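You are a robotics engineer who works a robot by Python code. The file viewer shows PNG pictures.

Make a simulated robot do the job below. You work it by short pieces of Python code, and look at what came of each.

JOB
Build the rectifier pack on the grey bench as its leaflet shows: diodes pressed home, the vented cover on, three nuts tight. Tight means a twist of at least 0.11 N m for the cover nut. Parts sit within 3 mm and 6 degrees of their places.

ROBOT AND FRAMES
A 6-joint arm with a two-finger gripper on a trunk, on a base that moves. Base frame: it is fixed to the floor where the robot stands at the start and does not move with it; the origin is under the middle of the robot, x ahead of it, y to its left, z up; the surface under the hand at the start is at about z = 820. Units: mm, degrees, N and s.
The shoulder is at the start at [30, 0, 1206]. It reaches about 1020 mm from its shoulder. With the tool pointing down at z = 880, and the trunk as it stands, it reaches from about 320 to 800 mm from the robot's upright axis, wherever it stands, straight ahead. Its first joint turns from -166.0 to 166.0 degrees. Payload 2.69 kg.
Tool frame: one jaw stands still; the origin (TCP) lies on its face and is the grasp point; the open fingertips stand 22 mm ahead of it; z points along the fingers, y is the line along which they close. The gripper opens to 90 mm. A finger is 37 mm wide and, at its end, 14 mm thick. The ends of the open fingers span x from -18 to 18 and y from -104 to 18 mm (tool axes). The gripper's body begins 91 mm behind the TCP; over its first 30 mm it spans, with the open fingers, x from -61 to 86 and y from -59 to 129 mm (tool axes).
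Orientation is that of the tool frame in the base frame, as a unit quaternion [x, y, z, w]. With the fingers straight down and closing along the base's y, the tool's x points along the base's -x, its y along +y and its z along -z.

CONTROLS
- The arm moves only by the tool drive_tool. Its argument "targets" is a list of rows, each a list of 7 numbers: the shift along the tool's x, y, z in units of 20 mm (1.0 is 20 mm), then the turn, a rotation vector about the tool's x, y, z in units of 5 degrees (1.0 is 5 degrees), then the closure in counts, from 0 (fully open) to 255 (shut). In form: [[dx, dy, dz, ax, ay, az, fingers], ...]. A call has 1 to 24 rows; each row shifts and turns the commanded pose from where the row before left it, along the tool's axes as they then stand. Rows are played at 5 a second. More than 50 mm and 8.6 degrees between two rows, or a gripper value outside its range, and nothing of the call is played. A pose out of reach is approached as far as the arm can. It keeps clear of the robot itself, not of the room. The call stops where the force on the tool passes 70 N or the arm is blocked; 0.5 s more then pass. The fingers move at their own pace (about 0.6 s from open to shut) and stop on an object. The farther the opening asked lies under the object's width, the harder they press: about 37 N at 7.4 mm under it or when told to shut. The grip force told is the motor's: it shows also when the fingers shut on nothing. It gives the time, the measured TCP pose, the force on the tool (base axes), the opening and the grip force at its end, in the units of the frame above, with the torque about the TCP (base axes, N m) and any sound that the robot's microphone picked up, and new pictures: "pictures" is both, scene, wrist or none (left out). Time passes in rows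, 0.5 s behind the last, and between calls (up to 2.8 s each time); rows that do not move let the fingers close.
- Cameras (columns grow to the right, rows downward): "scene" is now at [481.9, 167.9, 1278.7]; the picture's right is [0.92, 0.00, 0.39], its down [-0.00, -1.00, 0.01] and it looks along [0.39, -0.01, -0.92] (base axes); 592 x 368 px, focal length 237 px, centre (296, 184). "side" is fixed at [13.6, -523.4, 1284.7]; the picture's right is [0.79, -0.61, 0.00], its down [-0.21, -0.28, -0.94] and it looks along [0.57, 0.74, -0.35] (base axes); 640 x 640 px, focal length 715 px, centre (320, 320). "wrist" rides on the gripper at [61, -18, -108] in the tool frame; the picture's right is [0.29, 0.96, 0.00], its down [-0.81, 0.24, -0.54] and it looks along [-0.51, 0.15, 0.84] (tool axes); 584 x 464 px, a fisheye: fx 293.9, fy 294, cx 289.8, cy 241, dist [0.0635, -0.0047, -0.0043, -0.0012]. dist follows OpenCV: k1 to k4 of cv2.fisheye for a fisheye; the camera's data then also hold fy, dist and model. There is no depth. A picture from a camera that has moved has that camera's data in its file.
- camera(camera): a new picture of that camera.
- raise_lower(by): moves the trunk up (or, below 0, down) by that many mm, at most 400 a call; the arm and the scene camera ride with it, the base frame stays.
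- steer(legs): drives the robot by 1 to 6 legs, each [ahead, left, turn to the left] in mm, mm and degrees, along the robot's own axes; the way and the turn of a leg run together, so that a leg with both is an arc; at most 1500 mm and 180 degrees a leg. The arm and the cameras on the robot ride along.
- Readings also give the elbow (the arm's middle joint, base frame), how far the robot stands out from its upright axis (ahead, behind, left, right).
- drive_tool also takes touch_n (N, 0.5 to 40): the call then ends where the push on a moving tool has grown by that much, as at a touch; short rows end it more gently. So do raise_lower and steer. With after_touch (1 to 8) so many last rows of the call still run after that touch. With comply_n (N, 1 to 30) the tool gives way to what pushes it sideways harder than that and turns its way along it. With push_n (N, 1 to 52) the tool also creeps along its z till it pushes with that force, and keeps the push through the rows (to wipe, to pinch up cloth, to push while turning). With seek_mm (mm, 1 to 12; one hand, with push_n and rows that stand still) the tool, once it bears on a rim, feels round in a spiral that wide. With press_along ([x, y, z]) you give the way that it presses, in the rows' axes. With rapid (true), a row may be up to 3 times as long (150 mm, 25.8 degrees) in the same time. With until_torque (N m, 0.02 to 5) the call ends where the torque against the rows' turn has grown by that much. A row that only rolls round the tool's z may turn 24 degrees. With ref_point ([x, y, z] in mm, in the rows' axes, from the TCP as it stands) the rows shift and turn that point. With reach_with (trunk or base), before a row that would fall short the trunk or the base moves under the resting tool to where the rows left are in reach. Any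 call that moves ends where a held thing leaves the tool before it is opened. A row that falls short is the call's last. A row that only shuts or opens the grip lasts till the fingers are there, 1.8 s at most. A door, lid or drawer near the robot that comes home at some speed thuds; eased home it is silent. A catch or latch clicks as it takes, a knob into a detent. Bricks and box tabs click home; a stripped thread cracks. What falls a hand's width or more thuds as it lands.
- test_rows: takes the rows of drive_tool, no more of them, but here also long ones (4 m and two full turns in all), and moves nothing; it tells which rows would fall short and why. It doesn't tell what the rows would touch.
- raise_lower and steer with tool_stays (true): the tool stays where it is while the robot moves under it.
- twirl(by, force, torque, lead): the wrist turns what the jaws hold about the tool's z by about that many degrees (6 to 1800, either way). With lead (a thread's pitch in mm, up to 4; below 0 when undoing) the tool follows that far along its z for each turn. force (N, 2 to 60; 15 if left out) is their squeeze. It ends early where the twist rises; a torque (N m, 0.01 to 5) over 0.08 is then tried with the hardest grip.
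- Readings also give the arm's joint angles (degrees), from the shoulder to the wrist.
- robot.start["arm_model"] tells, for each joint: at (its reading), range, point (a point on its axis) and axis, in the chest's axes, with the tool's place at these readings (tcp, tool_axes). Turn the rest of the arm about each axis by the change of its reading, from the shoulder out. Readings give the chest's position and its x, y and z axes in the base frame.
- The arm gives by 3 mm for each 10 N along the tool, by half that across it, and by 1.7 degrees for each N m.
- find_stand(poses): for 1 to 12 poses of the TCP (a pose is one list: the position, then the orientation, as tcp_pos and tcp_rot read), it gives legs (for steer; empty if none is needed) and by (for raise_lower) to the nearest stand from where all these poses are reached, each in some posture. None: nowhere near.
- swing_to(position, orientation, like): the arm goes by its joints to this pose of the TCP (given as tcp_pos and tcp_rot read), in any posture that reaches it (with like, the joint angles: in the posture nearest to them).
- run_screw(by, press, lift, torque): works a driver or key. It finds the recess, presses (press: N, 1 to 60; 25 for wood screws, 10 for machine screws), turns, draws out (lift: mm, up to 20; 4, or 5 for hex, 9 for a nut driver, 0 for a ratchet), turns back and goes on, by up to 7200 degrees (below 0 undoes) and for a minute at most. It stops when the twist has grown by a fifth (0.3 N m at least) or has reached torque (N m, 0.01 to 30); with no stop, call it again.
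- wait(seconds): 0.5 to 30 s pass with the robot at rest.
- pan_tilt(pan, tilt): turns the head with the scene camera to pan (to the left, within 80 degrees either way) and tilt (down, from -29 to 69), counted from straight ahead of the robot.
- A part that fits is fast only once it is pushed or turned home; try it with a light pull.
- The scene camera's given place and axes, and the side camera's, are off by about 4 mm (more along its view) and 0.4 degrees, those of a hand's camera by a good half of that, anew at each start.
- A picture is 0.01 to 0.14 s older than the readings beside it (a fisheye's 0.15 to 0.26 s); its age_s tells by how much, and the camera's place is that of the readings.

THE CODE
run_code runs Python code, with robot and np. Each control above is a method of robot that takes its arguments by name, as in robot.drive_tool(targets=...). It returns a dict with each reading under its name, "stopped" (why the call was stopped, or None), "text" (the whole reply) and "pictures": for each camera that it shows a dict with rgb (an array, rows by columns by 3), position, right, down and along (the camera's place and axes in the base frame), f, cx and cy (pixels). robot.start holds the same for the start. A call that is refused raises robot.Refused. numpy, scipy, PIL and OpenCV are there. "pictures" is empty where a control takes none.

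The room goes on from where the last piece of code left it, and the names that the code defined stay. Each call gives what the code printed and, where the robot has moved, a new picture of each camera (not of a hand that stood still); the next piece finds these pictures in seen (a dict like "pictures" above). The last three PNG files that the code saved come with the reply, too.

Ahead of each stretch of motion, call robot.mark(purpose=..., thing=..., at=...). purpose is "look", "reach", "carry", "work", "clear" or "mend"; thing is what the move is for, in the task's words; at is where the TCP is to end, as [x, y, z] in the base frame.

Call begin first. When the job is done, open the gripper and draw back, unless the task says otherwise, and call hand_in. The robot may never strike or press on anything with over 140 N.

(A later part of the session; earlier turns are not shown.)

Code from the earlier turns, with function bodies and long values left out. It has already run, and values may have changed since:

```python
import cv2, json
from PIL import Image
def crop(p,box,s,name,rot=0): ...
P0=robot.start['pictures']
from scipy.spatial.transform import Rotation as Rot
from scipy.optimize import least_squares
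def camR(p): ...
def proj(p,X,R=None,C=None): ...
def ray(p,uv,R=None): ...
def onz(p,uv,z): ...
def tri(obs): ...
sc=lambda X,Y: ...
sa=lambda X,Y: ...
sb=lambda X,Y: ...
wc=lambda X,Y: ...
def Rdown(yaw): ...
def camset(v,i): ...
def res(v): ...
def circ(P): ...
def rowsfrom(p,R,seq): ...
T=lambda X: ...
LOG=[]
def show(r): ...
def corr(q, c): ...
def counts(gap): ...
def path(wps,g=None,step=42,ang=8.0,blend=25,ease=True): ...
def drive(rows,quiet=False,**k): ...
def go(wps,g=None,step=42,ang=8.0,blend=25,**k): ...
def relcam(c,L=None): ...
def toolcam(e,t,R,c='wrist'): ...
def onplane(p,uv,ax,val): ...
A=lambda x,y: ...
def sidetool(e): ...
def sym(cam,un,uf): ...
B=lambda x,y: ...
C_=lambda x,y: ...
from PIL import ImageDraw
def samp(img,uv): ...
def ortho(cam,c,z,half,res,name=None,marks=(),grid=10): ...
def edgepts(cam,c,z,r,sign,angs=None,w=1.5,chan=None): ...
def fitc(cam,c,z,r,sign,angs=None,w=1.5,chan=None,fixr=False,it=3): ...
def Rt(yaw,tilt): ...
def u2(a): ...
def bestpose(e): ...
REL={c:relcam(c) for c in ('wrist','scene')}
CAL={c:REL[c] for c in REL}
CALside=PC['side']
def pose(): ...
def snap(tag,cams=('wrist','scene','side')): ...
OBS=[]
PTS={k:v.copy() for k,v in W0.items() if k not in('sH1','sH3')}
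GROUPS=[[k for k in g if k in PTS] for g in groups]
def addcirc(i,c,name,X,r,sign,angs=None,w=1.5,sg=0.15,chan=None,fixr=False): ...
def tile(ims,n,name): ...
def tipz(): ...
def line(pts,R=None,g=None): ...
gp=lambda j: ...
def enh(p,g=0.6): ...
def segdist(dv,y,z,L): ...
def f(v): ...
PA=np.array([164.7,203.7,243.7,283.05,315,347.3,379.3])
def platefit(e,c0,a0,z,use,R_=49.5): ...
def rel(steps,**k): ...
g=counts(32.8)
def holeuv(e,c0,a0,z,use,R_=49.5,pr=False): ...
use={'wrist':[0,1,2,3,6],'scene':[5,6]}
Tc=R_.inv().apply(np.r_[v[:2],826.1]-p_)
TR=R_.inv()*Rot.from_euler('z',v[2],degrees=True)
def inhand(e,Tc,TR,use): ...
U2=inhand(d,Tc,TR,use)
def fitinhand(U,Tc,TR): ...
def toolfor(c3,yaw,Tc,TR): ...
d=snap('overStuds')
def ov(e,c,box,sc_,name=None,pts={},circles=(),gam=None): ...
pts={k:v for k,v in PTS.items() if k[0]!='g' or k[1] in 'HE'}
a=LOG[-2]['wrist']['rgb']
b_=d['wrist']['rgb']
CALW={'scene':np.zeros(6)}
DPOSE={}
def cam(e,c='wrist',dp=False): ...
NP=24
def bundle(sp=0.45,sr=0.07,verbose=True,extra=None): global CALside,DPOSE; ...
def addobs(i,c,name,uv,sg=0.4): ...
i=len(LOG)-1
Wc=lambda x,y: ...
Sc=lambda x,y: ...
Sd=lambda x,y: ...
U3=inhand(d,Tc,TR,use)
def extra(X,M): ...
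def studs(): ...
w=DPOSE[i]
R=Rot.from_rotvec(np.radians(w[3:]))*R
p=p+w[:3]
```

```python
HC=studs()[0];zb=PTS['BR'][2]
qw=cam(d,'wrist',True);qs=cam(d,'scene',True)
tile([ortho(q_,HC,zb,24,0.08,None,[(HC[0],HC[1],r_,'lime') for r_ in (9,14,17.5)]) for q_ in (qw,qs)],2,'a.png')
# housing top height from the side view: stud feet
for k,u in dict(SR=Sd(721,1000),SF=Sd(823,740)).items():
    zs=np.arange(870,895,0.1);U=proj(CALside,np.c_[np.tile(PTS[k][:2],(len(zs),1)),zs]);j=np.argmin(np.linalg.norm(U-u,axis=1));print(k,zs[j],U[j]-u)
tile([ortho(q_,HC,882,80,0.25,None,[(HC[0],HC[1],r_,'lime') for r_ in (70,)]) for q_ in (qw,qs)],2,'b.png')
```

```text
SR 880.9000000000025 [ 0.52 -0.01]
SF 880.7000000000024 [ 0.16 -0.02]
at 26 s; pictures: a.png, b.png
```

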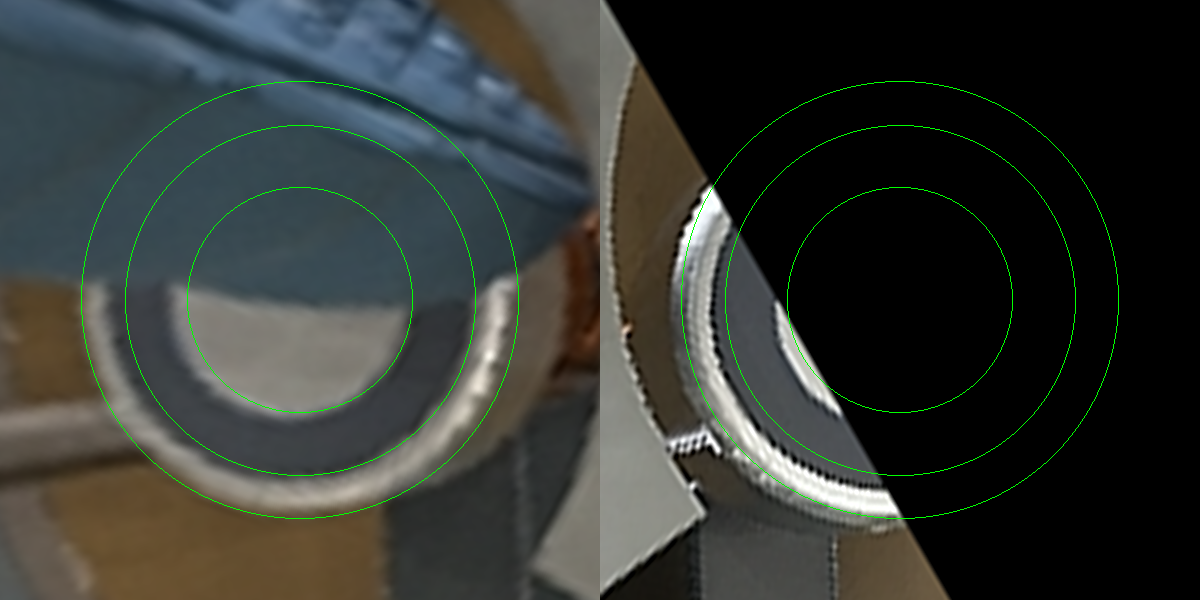

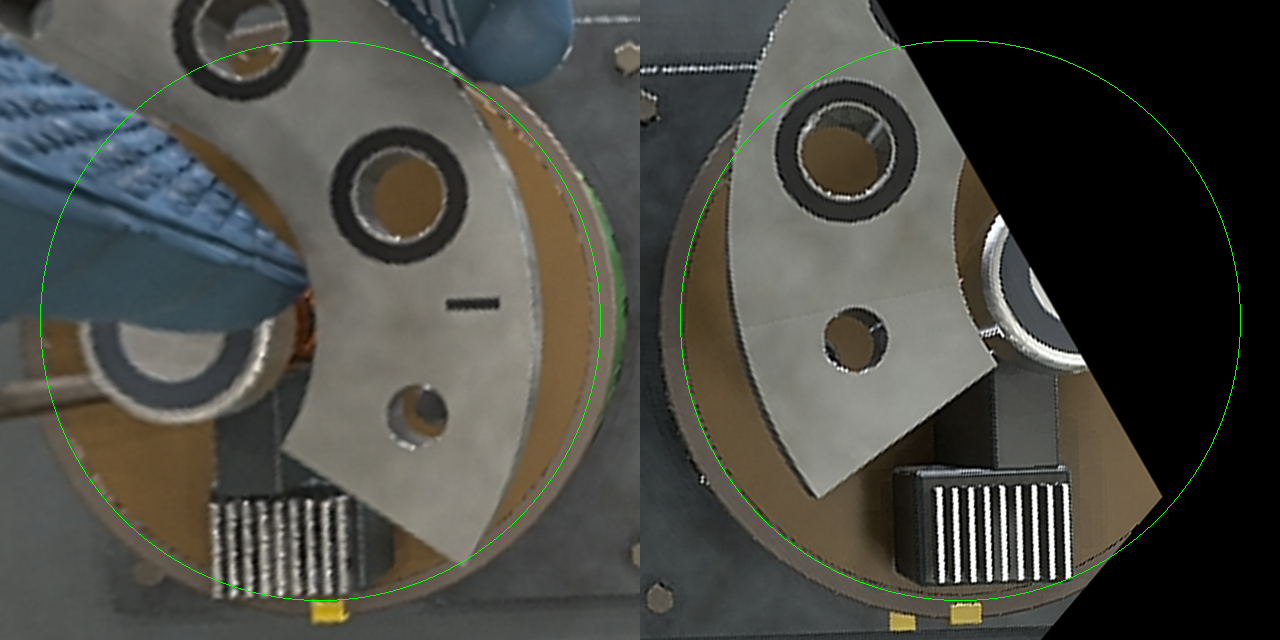

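```python
f1=fitc(qw,HC+[0,.8],zb,14.6,1,np.arange(95,262,4),w=1.2);f2=fitc(qw,HC+[0,.8],zb,9.6,-1,np.arange(95,262,4),w=1.2);print(f1,f2)
f3=fitc(qs,HC+[0,.8],zb,f1[1],1,np.arange(70,168,3),w=1.2,fixr=True);print(f3)
addobs(i,'wrist','BR',proj(qw,np.r_[(f1[0]+f2[0])/2,zb])[0],0.2);addobs(i,'scene','BR',proj(qs,np.r_[f3[0],zb])[0],0.3)
f4=fitc(qw,HC,882.3,68.5,1,np.r_[np.arange(105,150,3),np.arange(240,315,3)],w=1.5,chan=[-1,0,1]);print(f4)
f5=fitc(qs,HC,882.3,f4[1],1,np.r_[np.arange(60,170,3),np.arange(195,215,3)],w=1.5,chan=[-1,0,1],fixr=True);print(f5)
PTS['RIM']=np.r_[HC,882.3]
addobs(i,'wrist','RIM',proj(qw,np.r_[f4[0],882.3])[0],0.3);addobs(i,'scene','RIM',proj(qs,np.r_[f5[0],882.3])[0],0.4)
extra0=extra
def extra(X,M):
    c,r=circ([X(k) for k in('SL','SR','SF')])
    return np.r_[extra0(X,M),(X('BR')[:2]-c)/0.1,(X('RIM')[:2]-c)/0.1]
o=bundle(extra=extra)
print(studs(),PTS['BR'],PTS['RIM'],PTS['g0'])
p,R=bestpose(d);w=DPOSE[i];R=Rot.from_rotvec(np.radians(w[3:]))*R;p=p+w[:3]
E=[]
for j,k in [(0,'SR'),(3,'SF'),(6,'SL')]:E.append(p+R.apply(PTS[f'h{j}'])-PTS[k]);print(k,E[-1])
```

```text
(array([488.14, 168.7 ]), np.float64(14.559390268940989), np.float64(0.09250435482913755), 42) (array([488.44, 168.61]), np.float64(9.649719099710639), np.float64(0.09758556229041204), 42)
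(array([487.44, 168.48]), np.float64(14.559390268940989), np.float64(0.0486014270769175), 33)
(array([488.49, 168.18]), np.float64(68.20365036325973), np.float64(0.12237474160034623), 40)
(array([487.74, 168.72]), np.float64(68.20365036325973), np.float64(0.095969266272796), 44)
mounts (wrist, scene, side, scene-world)
 [[-0.18  1.12 -2.89 -0.39 -0.21  0.05]
 [ 3.39  5.28 -0.65  0.35  0.1  -0.08]
 [ 0.87  2.04 -0.77  0.19 -0.07 -0.37]
 [ 1.28 -1.69  2.03  0.46 -0.05 -0.06]] 
sd
 [[0.65 0.6  1.78 0.08 0.08 0.11]
 [0.84 0.69 1.89 0.13 0.15 0.21]
 [1.58 1.82 2.08 0.07 0.08 0.09]
 [0.28 0.27 1.41 0.13 0.13 0.2 ]]
1 afterSteer [-0.01 -0.03  0.01 -0.    0.   -0.01]
2 aboveGrey [ 0.14  0.44  0.09  0.01  0.   -0.01]
3 preGrey [-0.18 -0.36 -0.2   0.01  0.01  0.08]
4 touchGrey [ 0.03  0.01  0.12 -0.   -0.01 -0.06]
11 wait [-0.  0.  0. -0. -0. -0.]
12 overStuds [-0.07 -0.55 -0.16  0.01  0.02  0.01]
{(0, 'scene'): 0.34, (0, 'side'): 0.27, (0, 'wrist'): 0.46, (2, 'wrist'): 0.08, (3, 'wrist'): 0.2, (3, 'scene'): 0.04, (2, 'scene'): 0.03, (1, 'scene'): 0.15, (4, 'wrist'): 0.04, (4, 'scene'): 0.02, (12, 'wrist'): 0.28, (12, 'scene'): 0.25, (11, 'wrist'): 0.33, (11, 'scene'): 0.04, (12, 'side'): 0.26}
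(array([487.99, 168.39]), np.float64(50.0380946871398), [-104.91735907249328, 13.067489449382641, 109.02913190903], np.float64(944.9840503969159)) [487.94 168.42 941.18] [488.02 168.4  882.04] [789.54 417.01 827.73]
SR [ 0.69 -2.27 18.56]
SF [ 0.82 -2.37 18.69]
SL [ 0.89 -2.22 18.51]
at 26 s; pictures: none, as the robot has not moved
```

```python
E=np.mean(E,0)
r=rel([(-E[0]*.6,-E[1]*.6,-5,g),(-E[0]*.4,-E[1]*.4,-4,g),(0,0,0,g)]);d=snap('nearStuds');print(tipz())
def housing(e,pr=True):
    i=[id(x) for x in LOG].index(id(e));HC=studs()[0];zb=PTS['BR'][2];zr=PTS['RIM'][2]
    qw=cam(e,'wrist');qs=cam(e,'scene')
    f1=fitc(qw,HC,zb,14.56,1,np.arange(100,255,4),w=1.5);f2=fitc(qw,HC,zb,9.65,-1,np.arange(100,255,4),w=1.5)
    f3=fitc(qs,HC,zb,14.56,1,np.arange(75,160,3),w=1.5,fixr=True)
    f4=fitc(qw,HC,zr,68.2,1,np.r_[np.arange(105,150,3),np.arange(240,315,3)],w=1.5,chan=[-1,0,1],fixr=True)
    f5=fitc(qs,HC,zr,68.2,1,np.r_[np.arange(60,170,3),np.arange(195,215,3)],w=1.5,chan=[-1,0,1],fixr=True)
    for f in (f1,f2,f3,f4,f5):print(f[0]-HC,round(f[1],2),round(f[2],2),f[3])
housing(d)
p,R=bestpose(d)
for j,k in [(0,'SR'),(3,'SF'),(6,'SL')]:print(k,p+R.apply(PTS[f'h{j}'])-PTS[k])
cs=[(PTS[k],3.0,'lime') for k in('SR','SF','SL')]
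ov(d,'wrist',(230,70,440,300),5.5,'a.png',{},cs)
ov(d,'scene',(90,230,280,368),6,'b.png',{},cs)
ov(d,'side',(215,305,375,395),9,'c.png',{})
```

```text
{'stopped': None, 't': 26.9, 'tcp_pos': [511.8, 147.7, 971.3], 'tcp_rot': [-0.389, 0.919, 0.064, -0.026], 'contact_force': [-0.2, 0.6, -1.5], 'wrist_torque': [-0.06, 0.04, 0.03], 'finger_gap': 36.4, 'grasp_force': 16.9, 'joint angles': [11.7, 30.1, 0.0, 127.0, 8.7, 29.7, -65.5]}
["joints allow a turn about the tool's z of: [230.0, -100.0]"]
[508.65 149.66 948.92]
[-0.14 -1.06] 14.67 0.1 39
[-0.68 -0.92] 9.21 0.06 39
[-0.95  1.03] 14.56 0.52 27
[-0.28 -0.39] 68.2 0.18 40
[0.03 0.87] 68.2 0.06 42
SR [0.2  0.58 9.45]
SF [0.32 0.5  9.63]
SL [0.38 0.64 9.48]
at 27 s; pictures: scene, wrist, side, a.png, b.png, c.png
```

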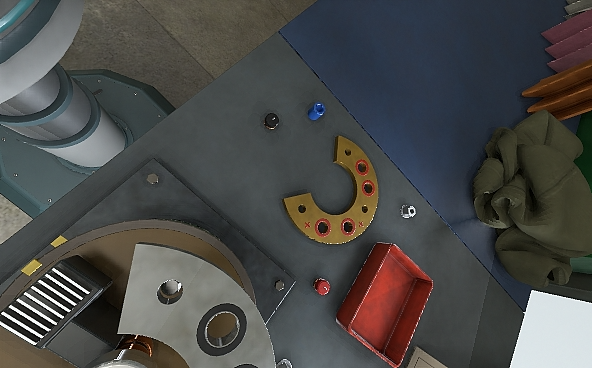

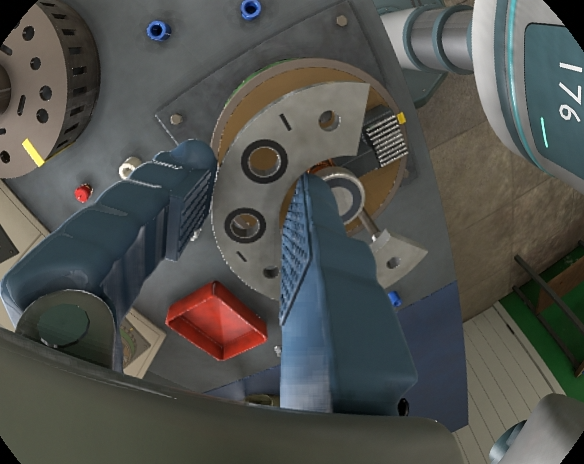

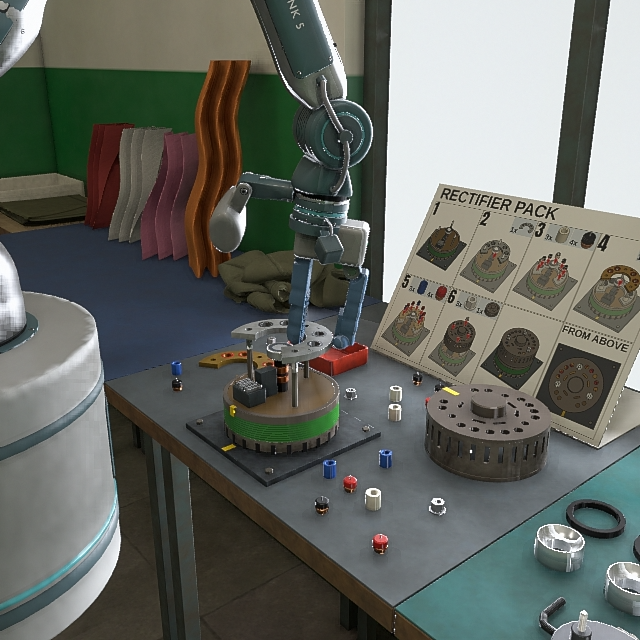

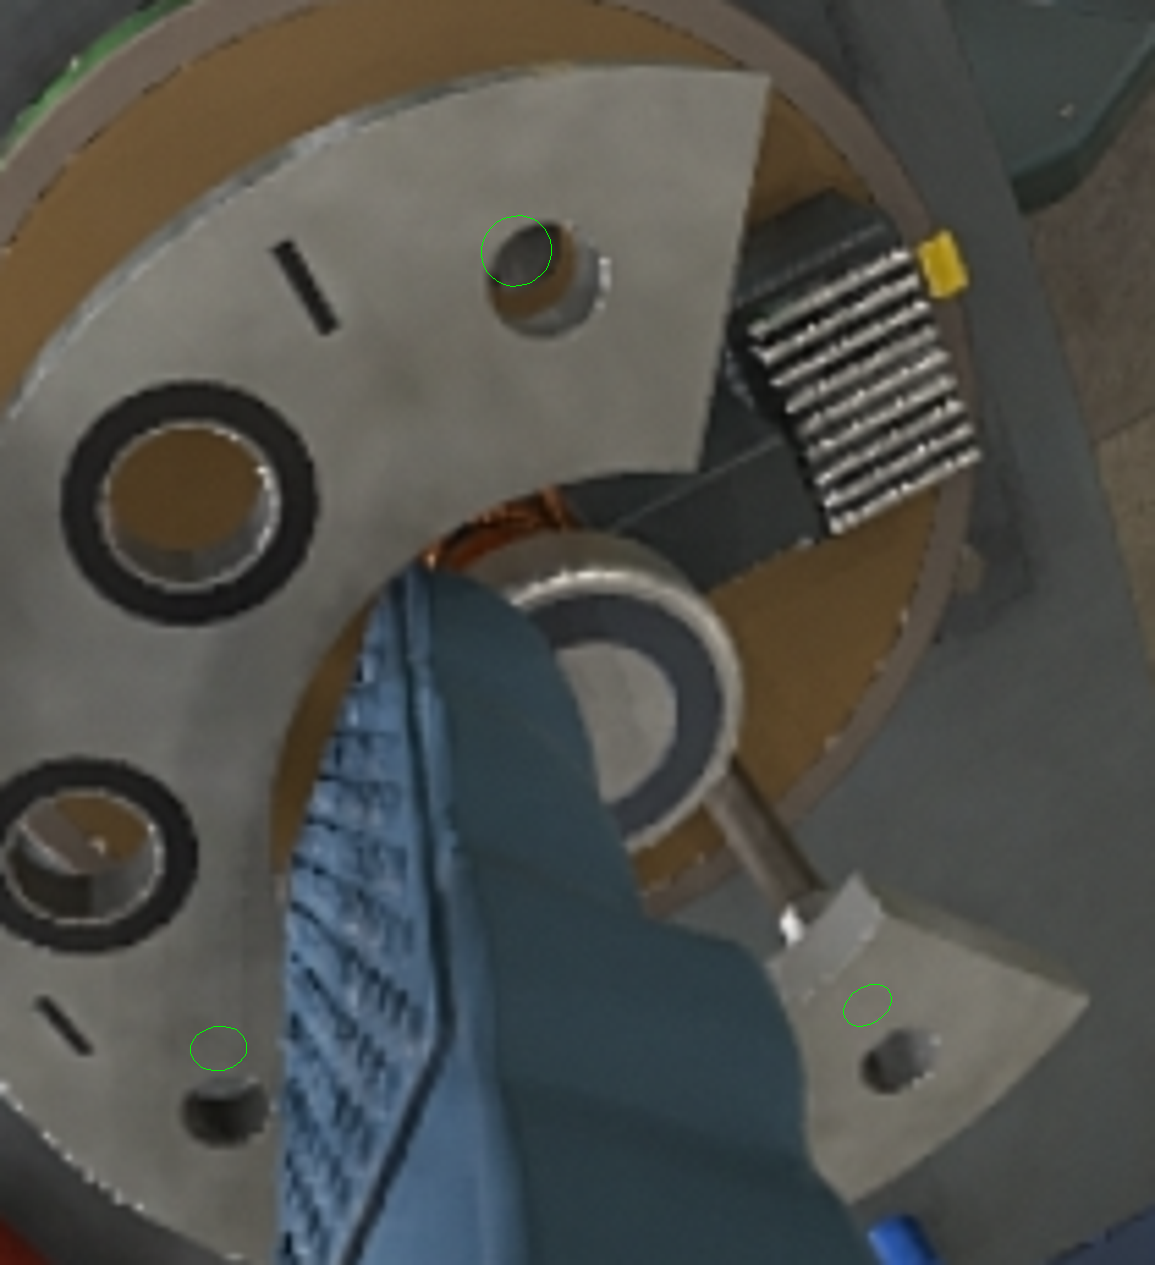

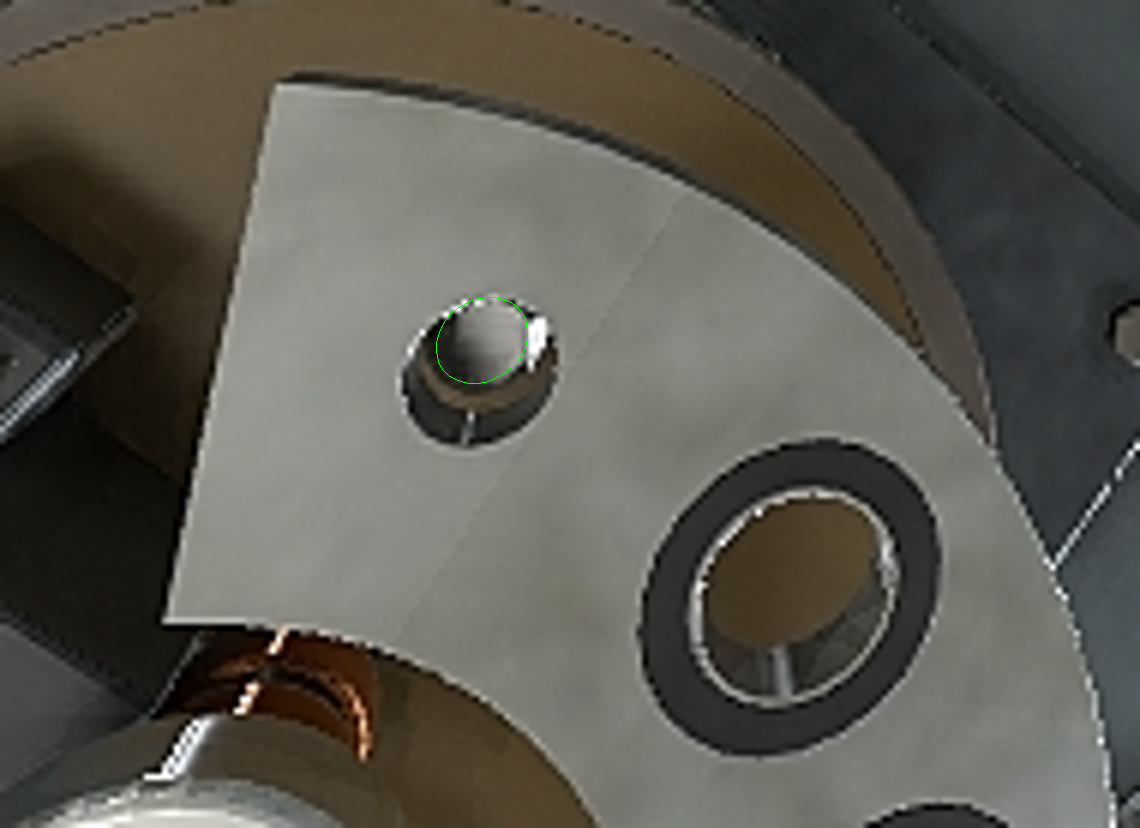

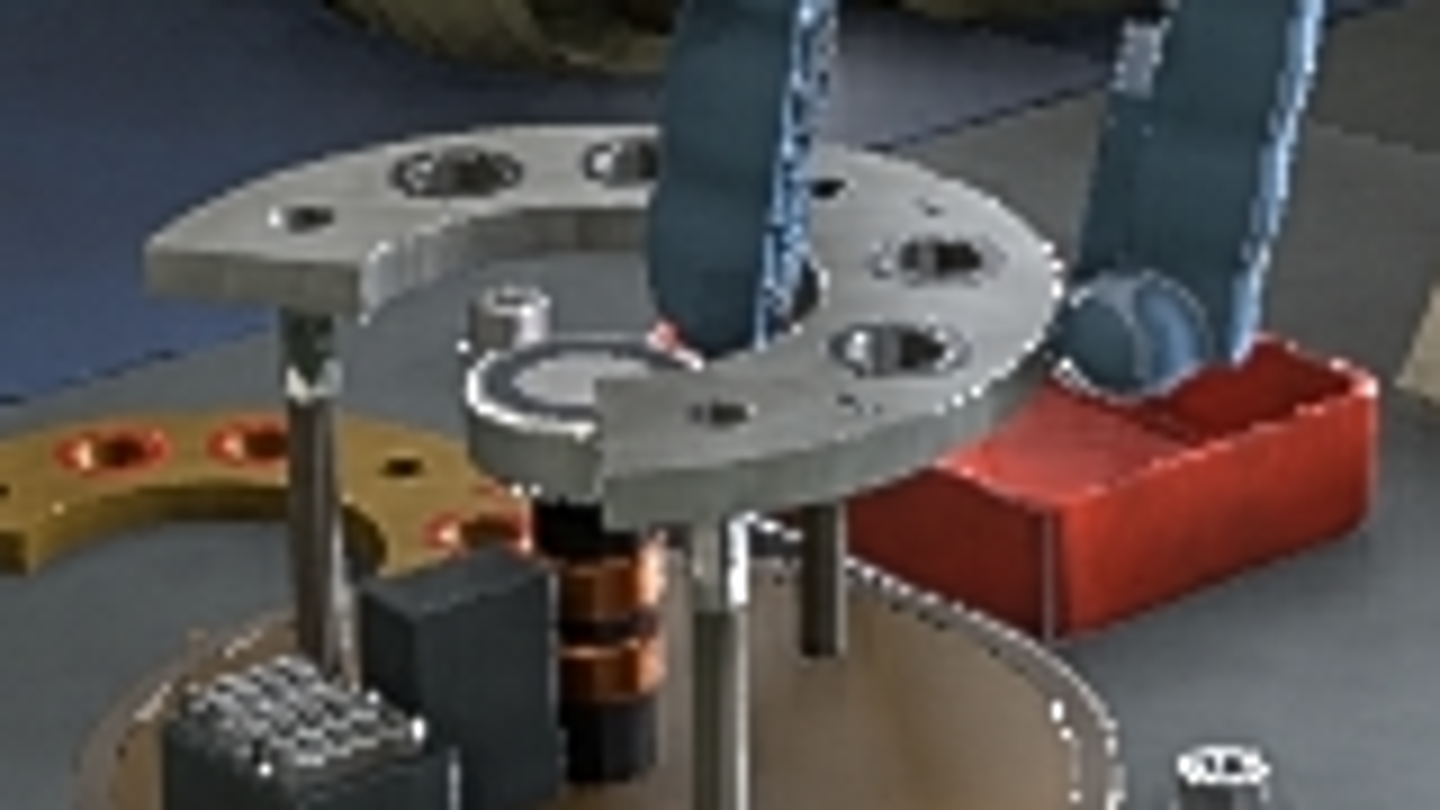

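```python
r=rel([(-0.3,-0.4,-1,g)]+[(0,0,-1.5,g)]*9,touch_n=3);d=snap('onStuds');print(tipz())
p,R=bestpose(d)
for j,k in [(0,'SR'),(3,'SF'),(6,'SL')]:print(k,p+R.apply(PTS[f'h{j}'])-PTS[k])
ov(d,'wrist',(230,70,440,300),4,'a.png',{})
ov(d,'side',(215,305,375,395),9,'c.png',{})
```

```text
{'stopped': "stopped in row 9: the force on the tool changed by as much as was asked; the commanded pose now lies on the row's line, as far along as the tool got", 't': 29.1, 'tcp_pos': [510.5, 147.3, 961.9], 'tcp_rot': [-0.389, 0.919, 0.064, -0.026], 'contact_force': [-0.1, -0.3, -1.5], 'wrist_torque': [0.0, -0.04, -0.01], 'finger_gap': 36.4, 'grasp_force': 16.8, 'joint angles': [11.7, 31.3, 0.0, 127.1, 9.1, 28.4, -65.9]}
["joints allow a turn about the tool's z of: [230.0, -100.0]", "stopped in row 9: the force on the tool changed by as much as was asked; the commanded pose now lies on the row's line, as far along as the tool got"]
[507.93 149.34 940.03]
SR [-0.52  0.25  0.54]
SF [-0.42  0.19  0.75]
SL [-0.37  0.3   0.57]
at 29 s; pictures: scene, wrist, side, a.png, c.png
```

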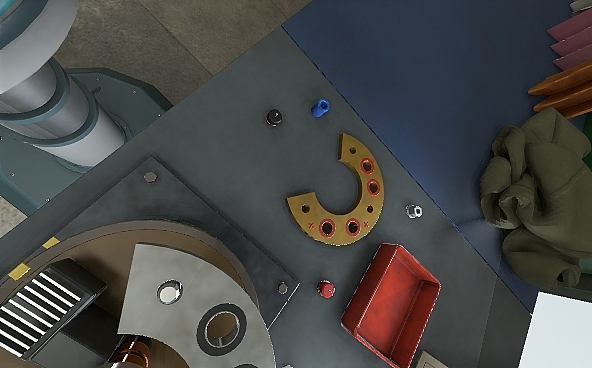

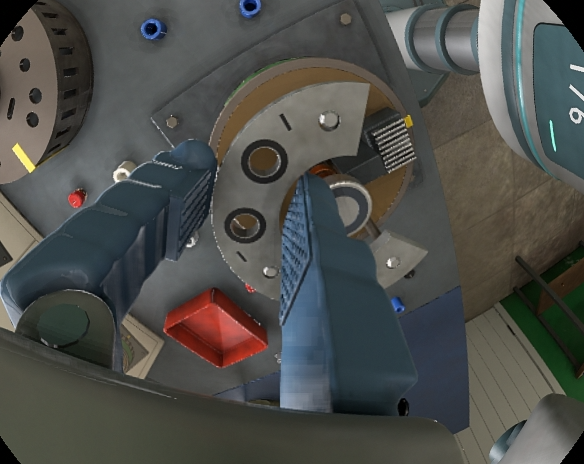

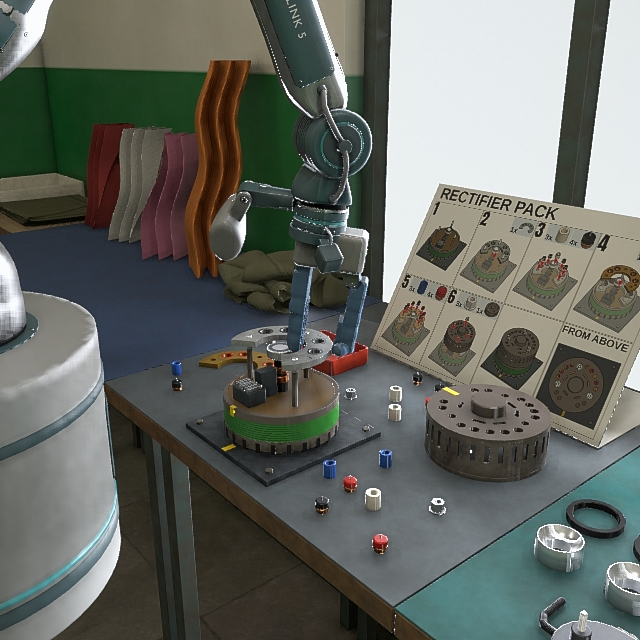

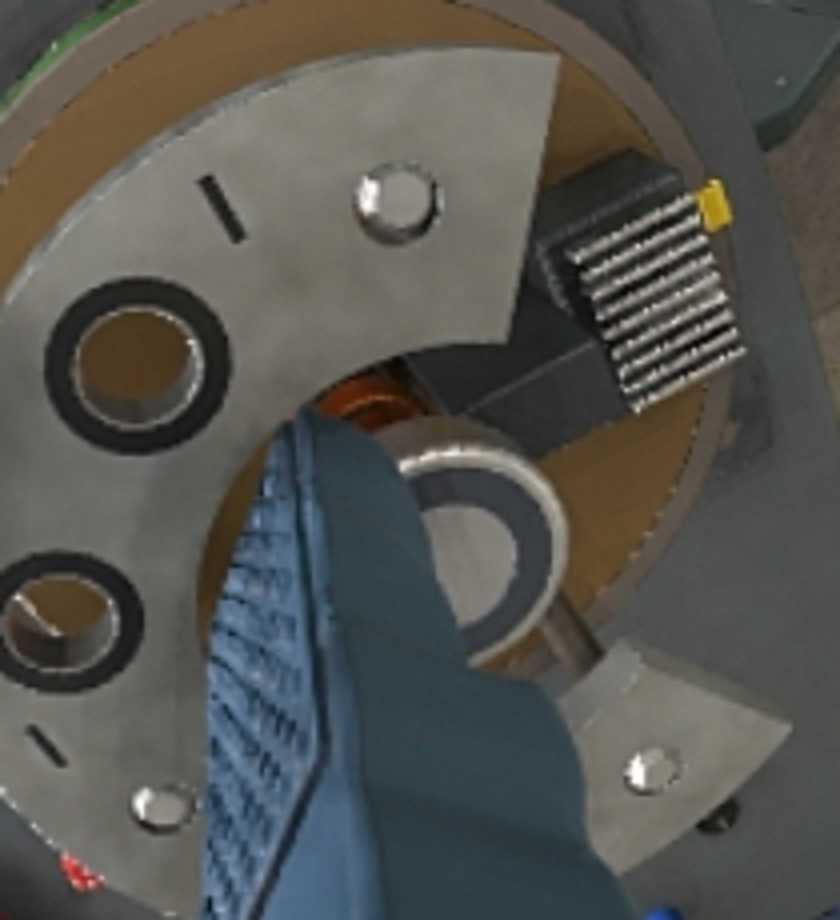

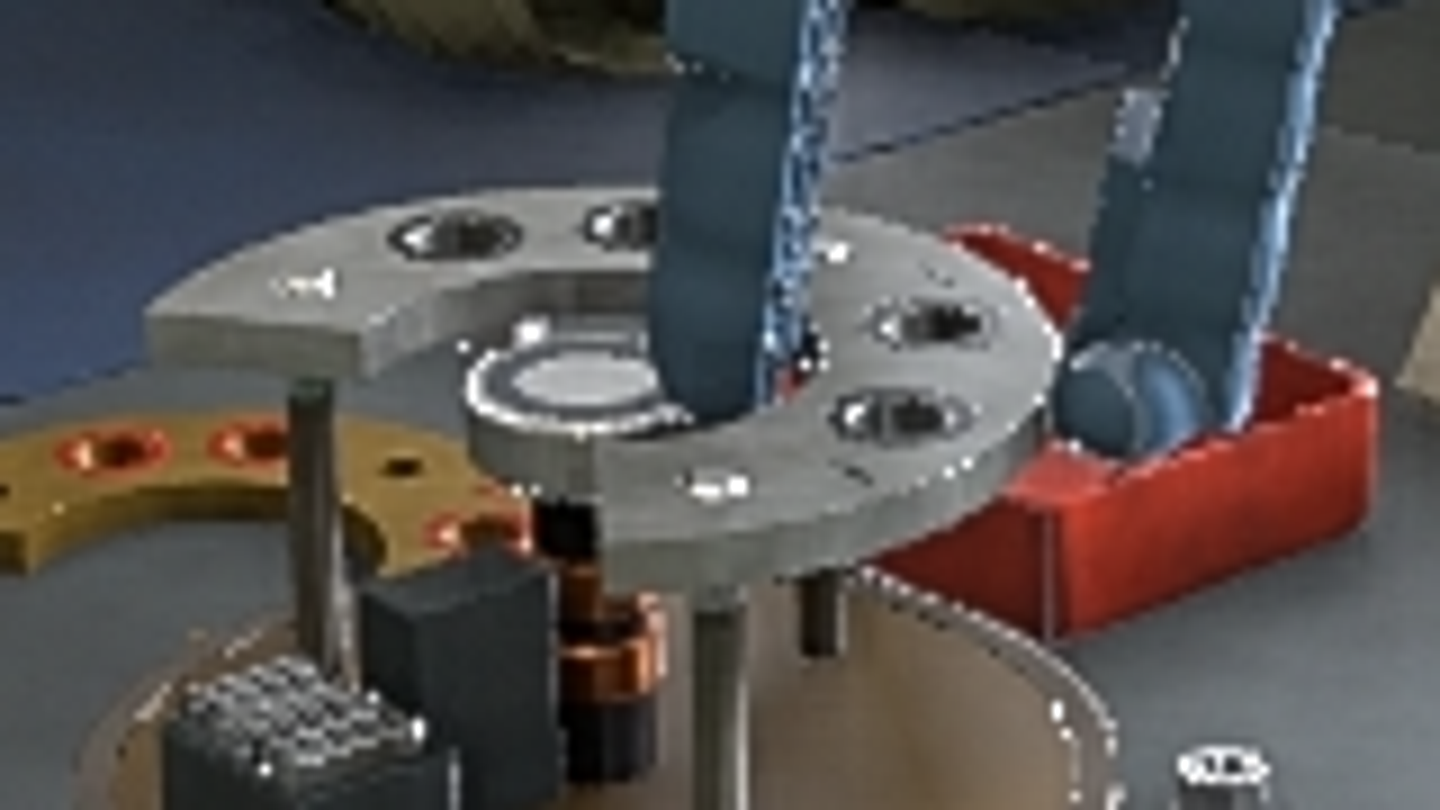

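```python
iOn=len(LOG)-1
robot.mark(purpose='clear',thing='grey plate',at=list(pose()[0]))
g=counts(45)
r=rel([(0,0,0,g)]*3);d=snap('released');print(r['text'])
ov(d,'wrist',(200,40,440,300),4,'a.png',{})
ov(d,'side',(215,325,375,425),8,'c.png',{})
```

```text
{'stopped': None, 't': 30.1, 'tcp_pos': [510.6, 147.5, 962.0], 'tcp_rot': [-0.389, 0.919, 0.064, -0.026], 'contact_force': [0.5, -0.3, -0.6], 'wrist_torque': [0.0, 0.01, -0.02], 'finger_gap': 44.6, 'grasp_force': 0.0, 'joint angles': [11.7, 31.3, 0.0, 127.0, 9.1, 28.4, -66.0]}
['mean force: [0.14, -0.06, -0.15]', "joints allow a turn about the tool's z of: [230.0, -100.0]"]
t: 30.1
tcp_pos: [510.6, 147.5, 962.0]
tcp_rot: [-0.389, 0.919, 0.064, -0.026]
contact_force: [0.5, -0.3, -0.6]
mean force: [0.14, -0.06, -0.15]
wrist_torque: [0.0, 0.01, -0.02]
finger_gap: 44.6
grasp_force: 0.0
joint angles: [11.7, 31.3, 0.0, 127.0, 9.1, 28.4, -66.0]
elbow: [357.3, 159.2, 1533.0]
joints allow a turn about the tool's z of: [230.0, -100.0]
trunk travel left (down, up): [-275.0, 265.0]
robot x, y, heading: [90.2, 211.7, -0.0]
stands out: [503.0, 270.0, 270.0, 270.0]
chest position: [92.9, 209.3, 1205.3]
chest axes: [[1.0, -0.0002, -0.0027], [0.0002, 1.0, 0.0005], [0.0027, -0.0005, 1.0]]
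head pan, tilt: [-22.8, 0.5]
at 30 s; pictures: scene, wrist, side, a.png, c.png
```

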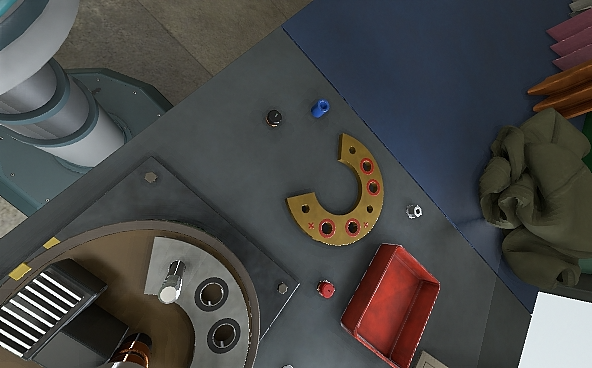

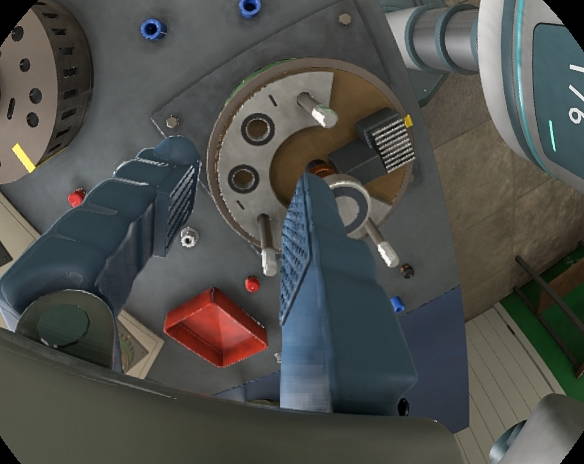

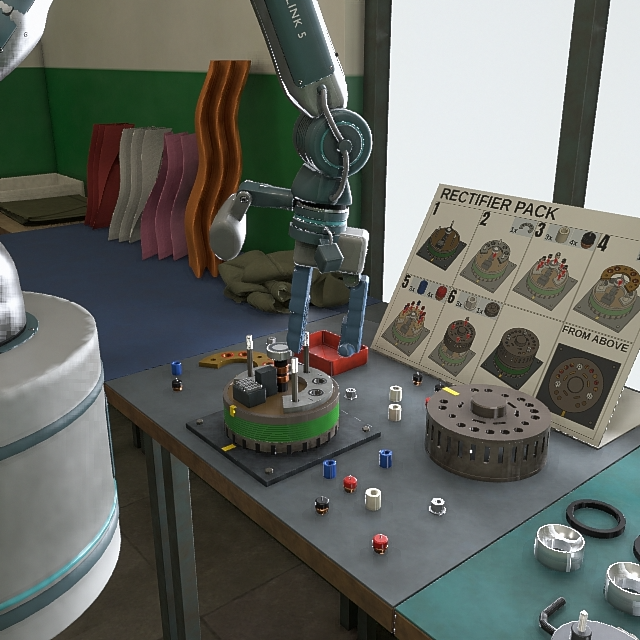

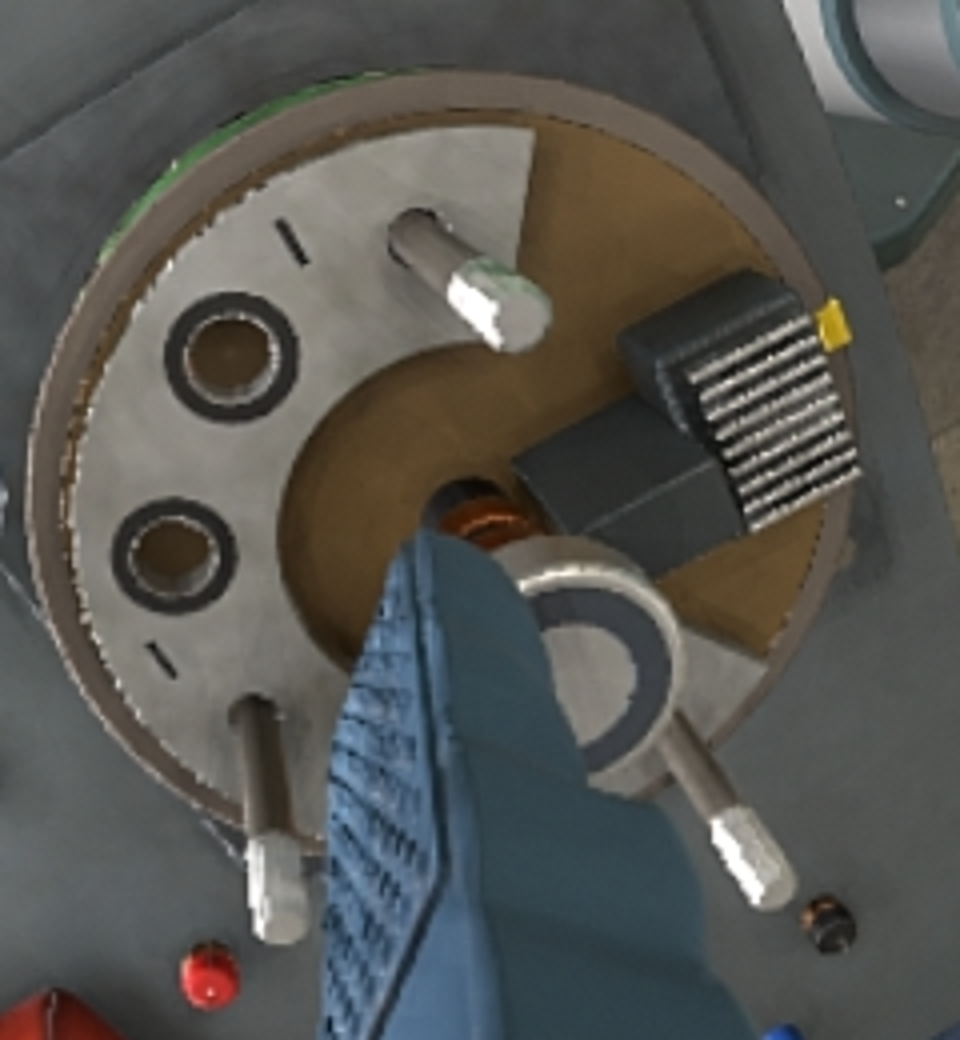

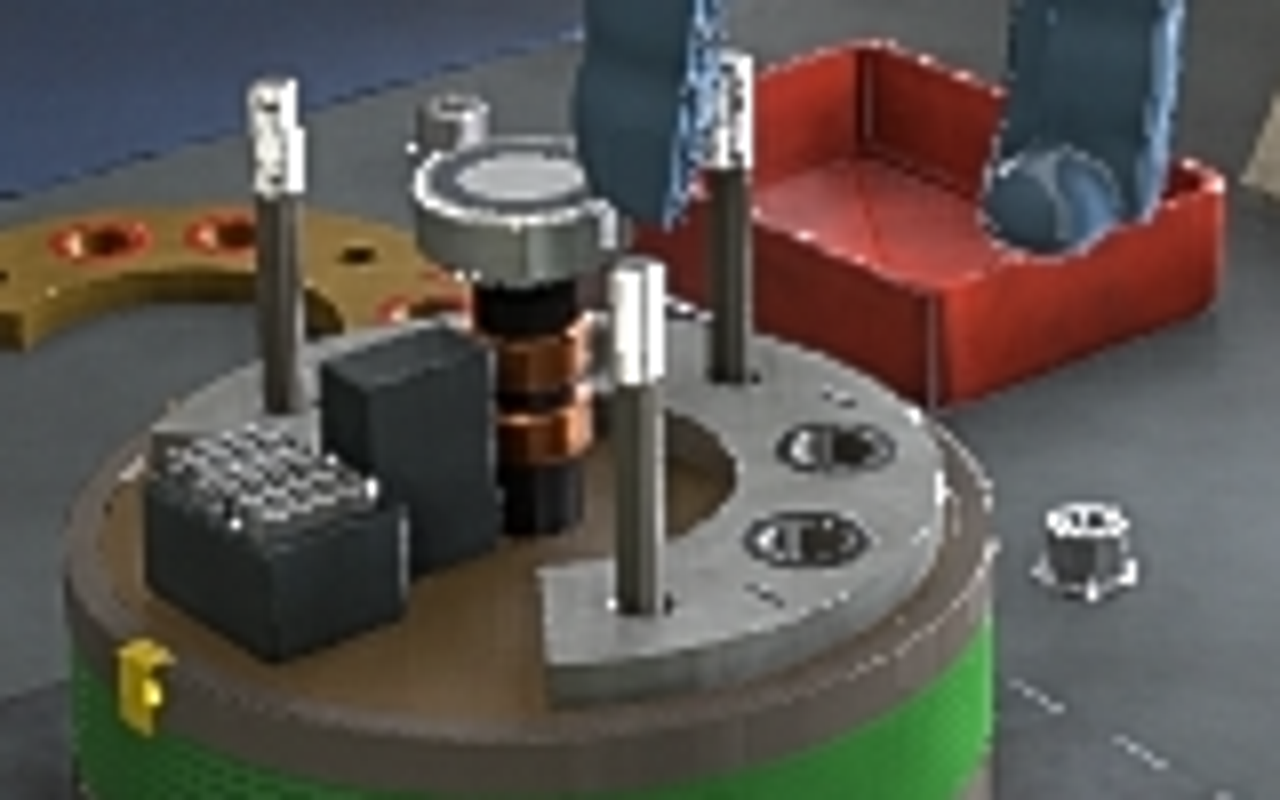

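```python
i=len(LOG)-1;HC=studs()[0];zp=889.6
DA={'d1':-66.3,'d2':-26.3,'d4':45.0,'d5':77.3}
for k,a_ in DA.items():PTS[k]=np.r_[HC,zp]+50*u2(a_)
for k in('d1','d2'):addcirc(i,'wrist',k,PTS[k],10.4,1,w=1.8)
for k in('d4','d5'):addcirc(i,'scene',k,PTS[k],10.4,1,w=1.8)
addobs(i,'side','d1',(215+808/8,325+539/8),0.3);addobs(i,'side','d2',(215+835/8,325+448/8),0.3)
addcirc(i,'wrist','BR',PTS['BR'],14.56,1,np.arange(105,250,4),fixr=True,sg=0.2)
addcirc(i,'wrist','RIM',PTS['RIM'],68.2,1,np.r_[np.arange(130,165,3),np.arange(195,260,3)],chan=[-1,0,1],fixr=True,sg=0.3)
GROUPS.append(['d1','d2','d4','d5'])
cs=[(PTS[k],2.8,'lime') for k in('SR','SF','SL')]
ims=[ov(d,'wrist',(int(u[0])-20,int(u[1])-20,int(u[0])+20,int(u[1])+20),12,None,{},cs) for u in proj(cam(d),[PTS[k] for k in('SR','SF','SL')])]
u=proj(cam(d,'scene'),PTS['SL'])[0];ims.append(ov(d,'scene',(int(u[0])-20,int(u[1])-20,int(u[0])+20,int(u[1])+20),12,None,{},cs))
print(proj(cam(d),[PTS[k] for k in('SR','SF','SL')]),u)
tile(ims,2,'a.png')
pts={k:v for k,v in PTS.items() if k[0] in 'KRWBNb' or k[:2]=='gH'}
ov(d,'wrist',(50,0,440,330),3.6,'b.png',pts)
```

```text
15 wrist d1 [507.89 121.79] 10.38 0.05 36 [258.04 129.73]
15 wrist d2 [532.55 145.64] 10.4 0.1 36 [243.58 179.49]
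15 scene d4 [523.61 202.63] 10.4 0.06 36 [224.24 335.62]
15 scene d5 [499.41 216.08] 10.41 0.05 36 [211.97 294.24]
15 wrist BR [487.02 168.63] 14.56 0.1 37 [341.91 212.19]
15 wrist RIM [486.66 168.19] 68.2 0.16 33 [317.78 169.84]
[[327.74 120.46]
 [270.23 271.04]
 [392.46 261.98]] [169.82 293.08]
at 30 s; pictures: a.png, b.png
```

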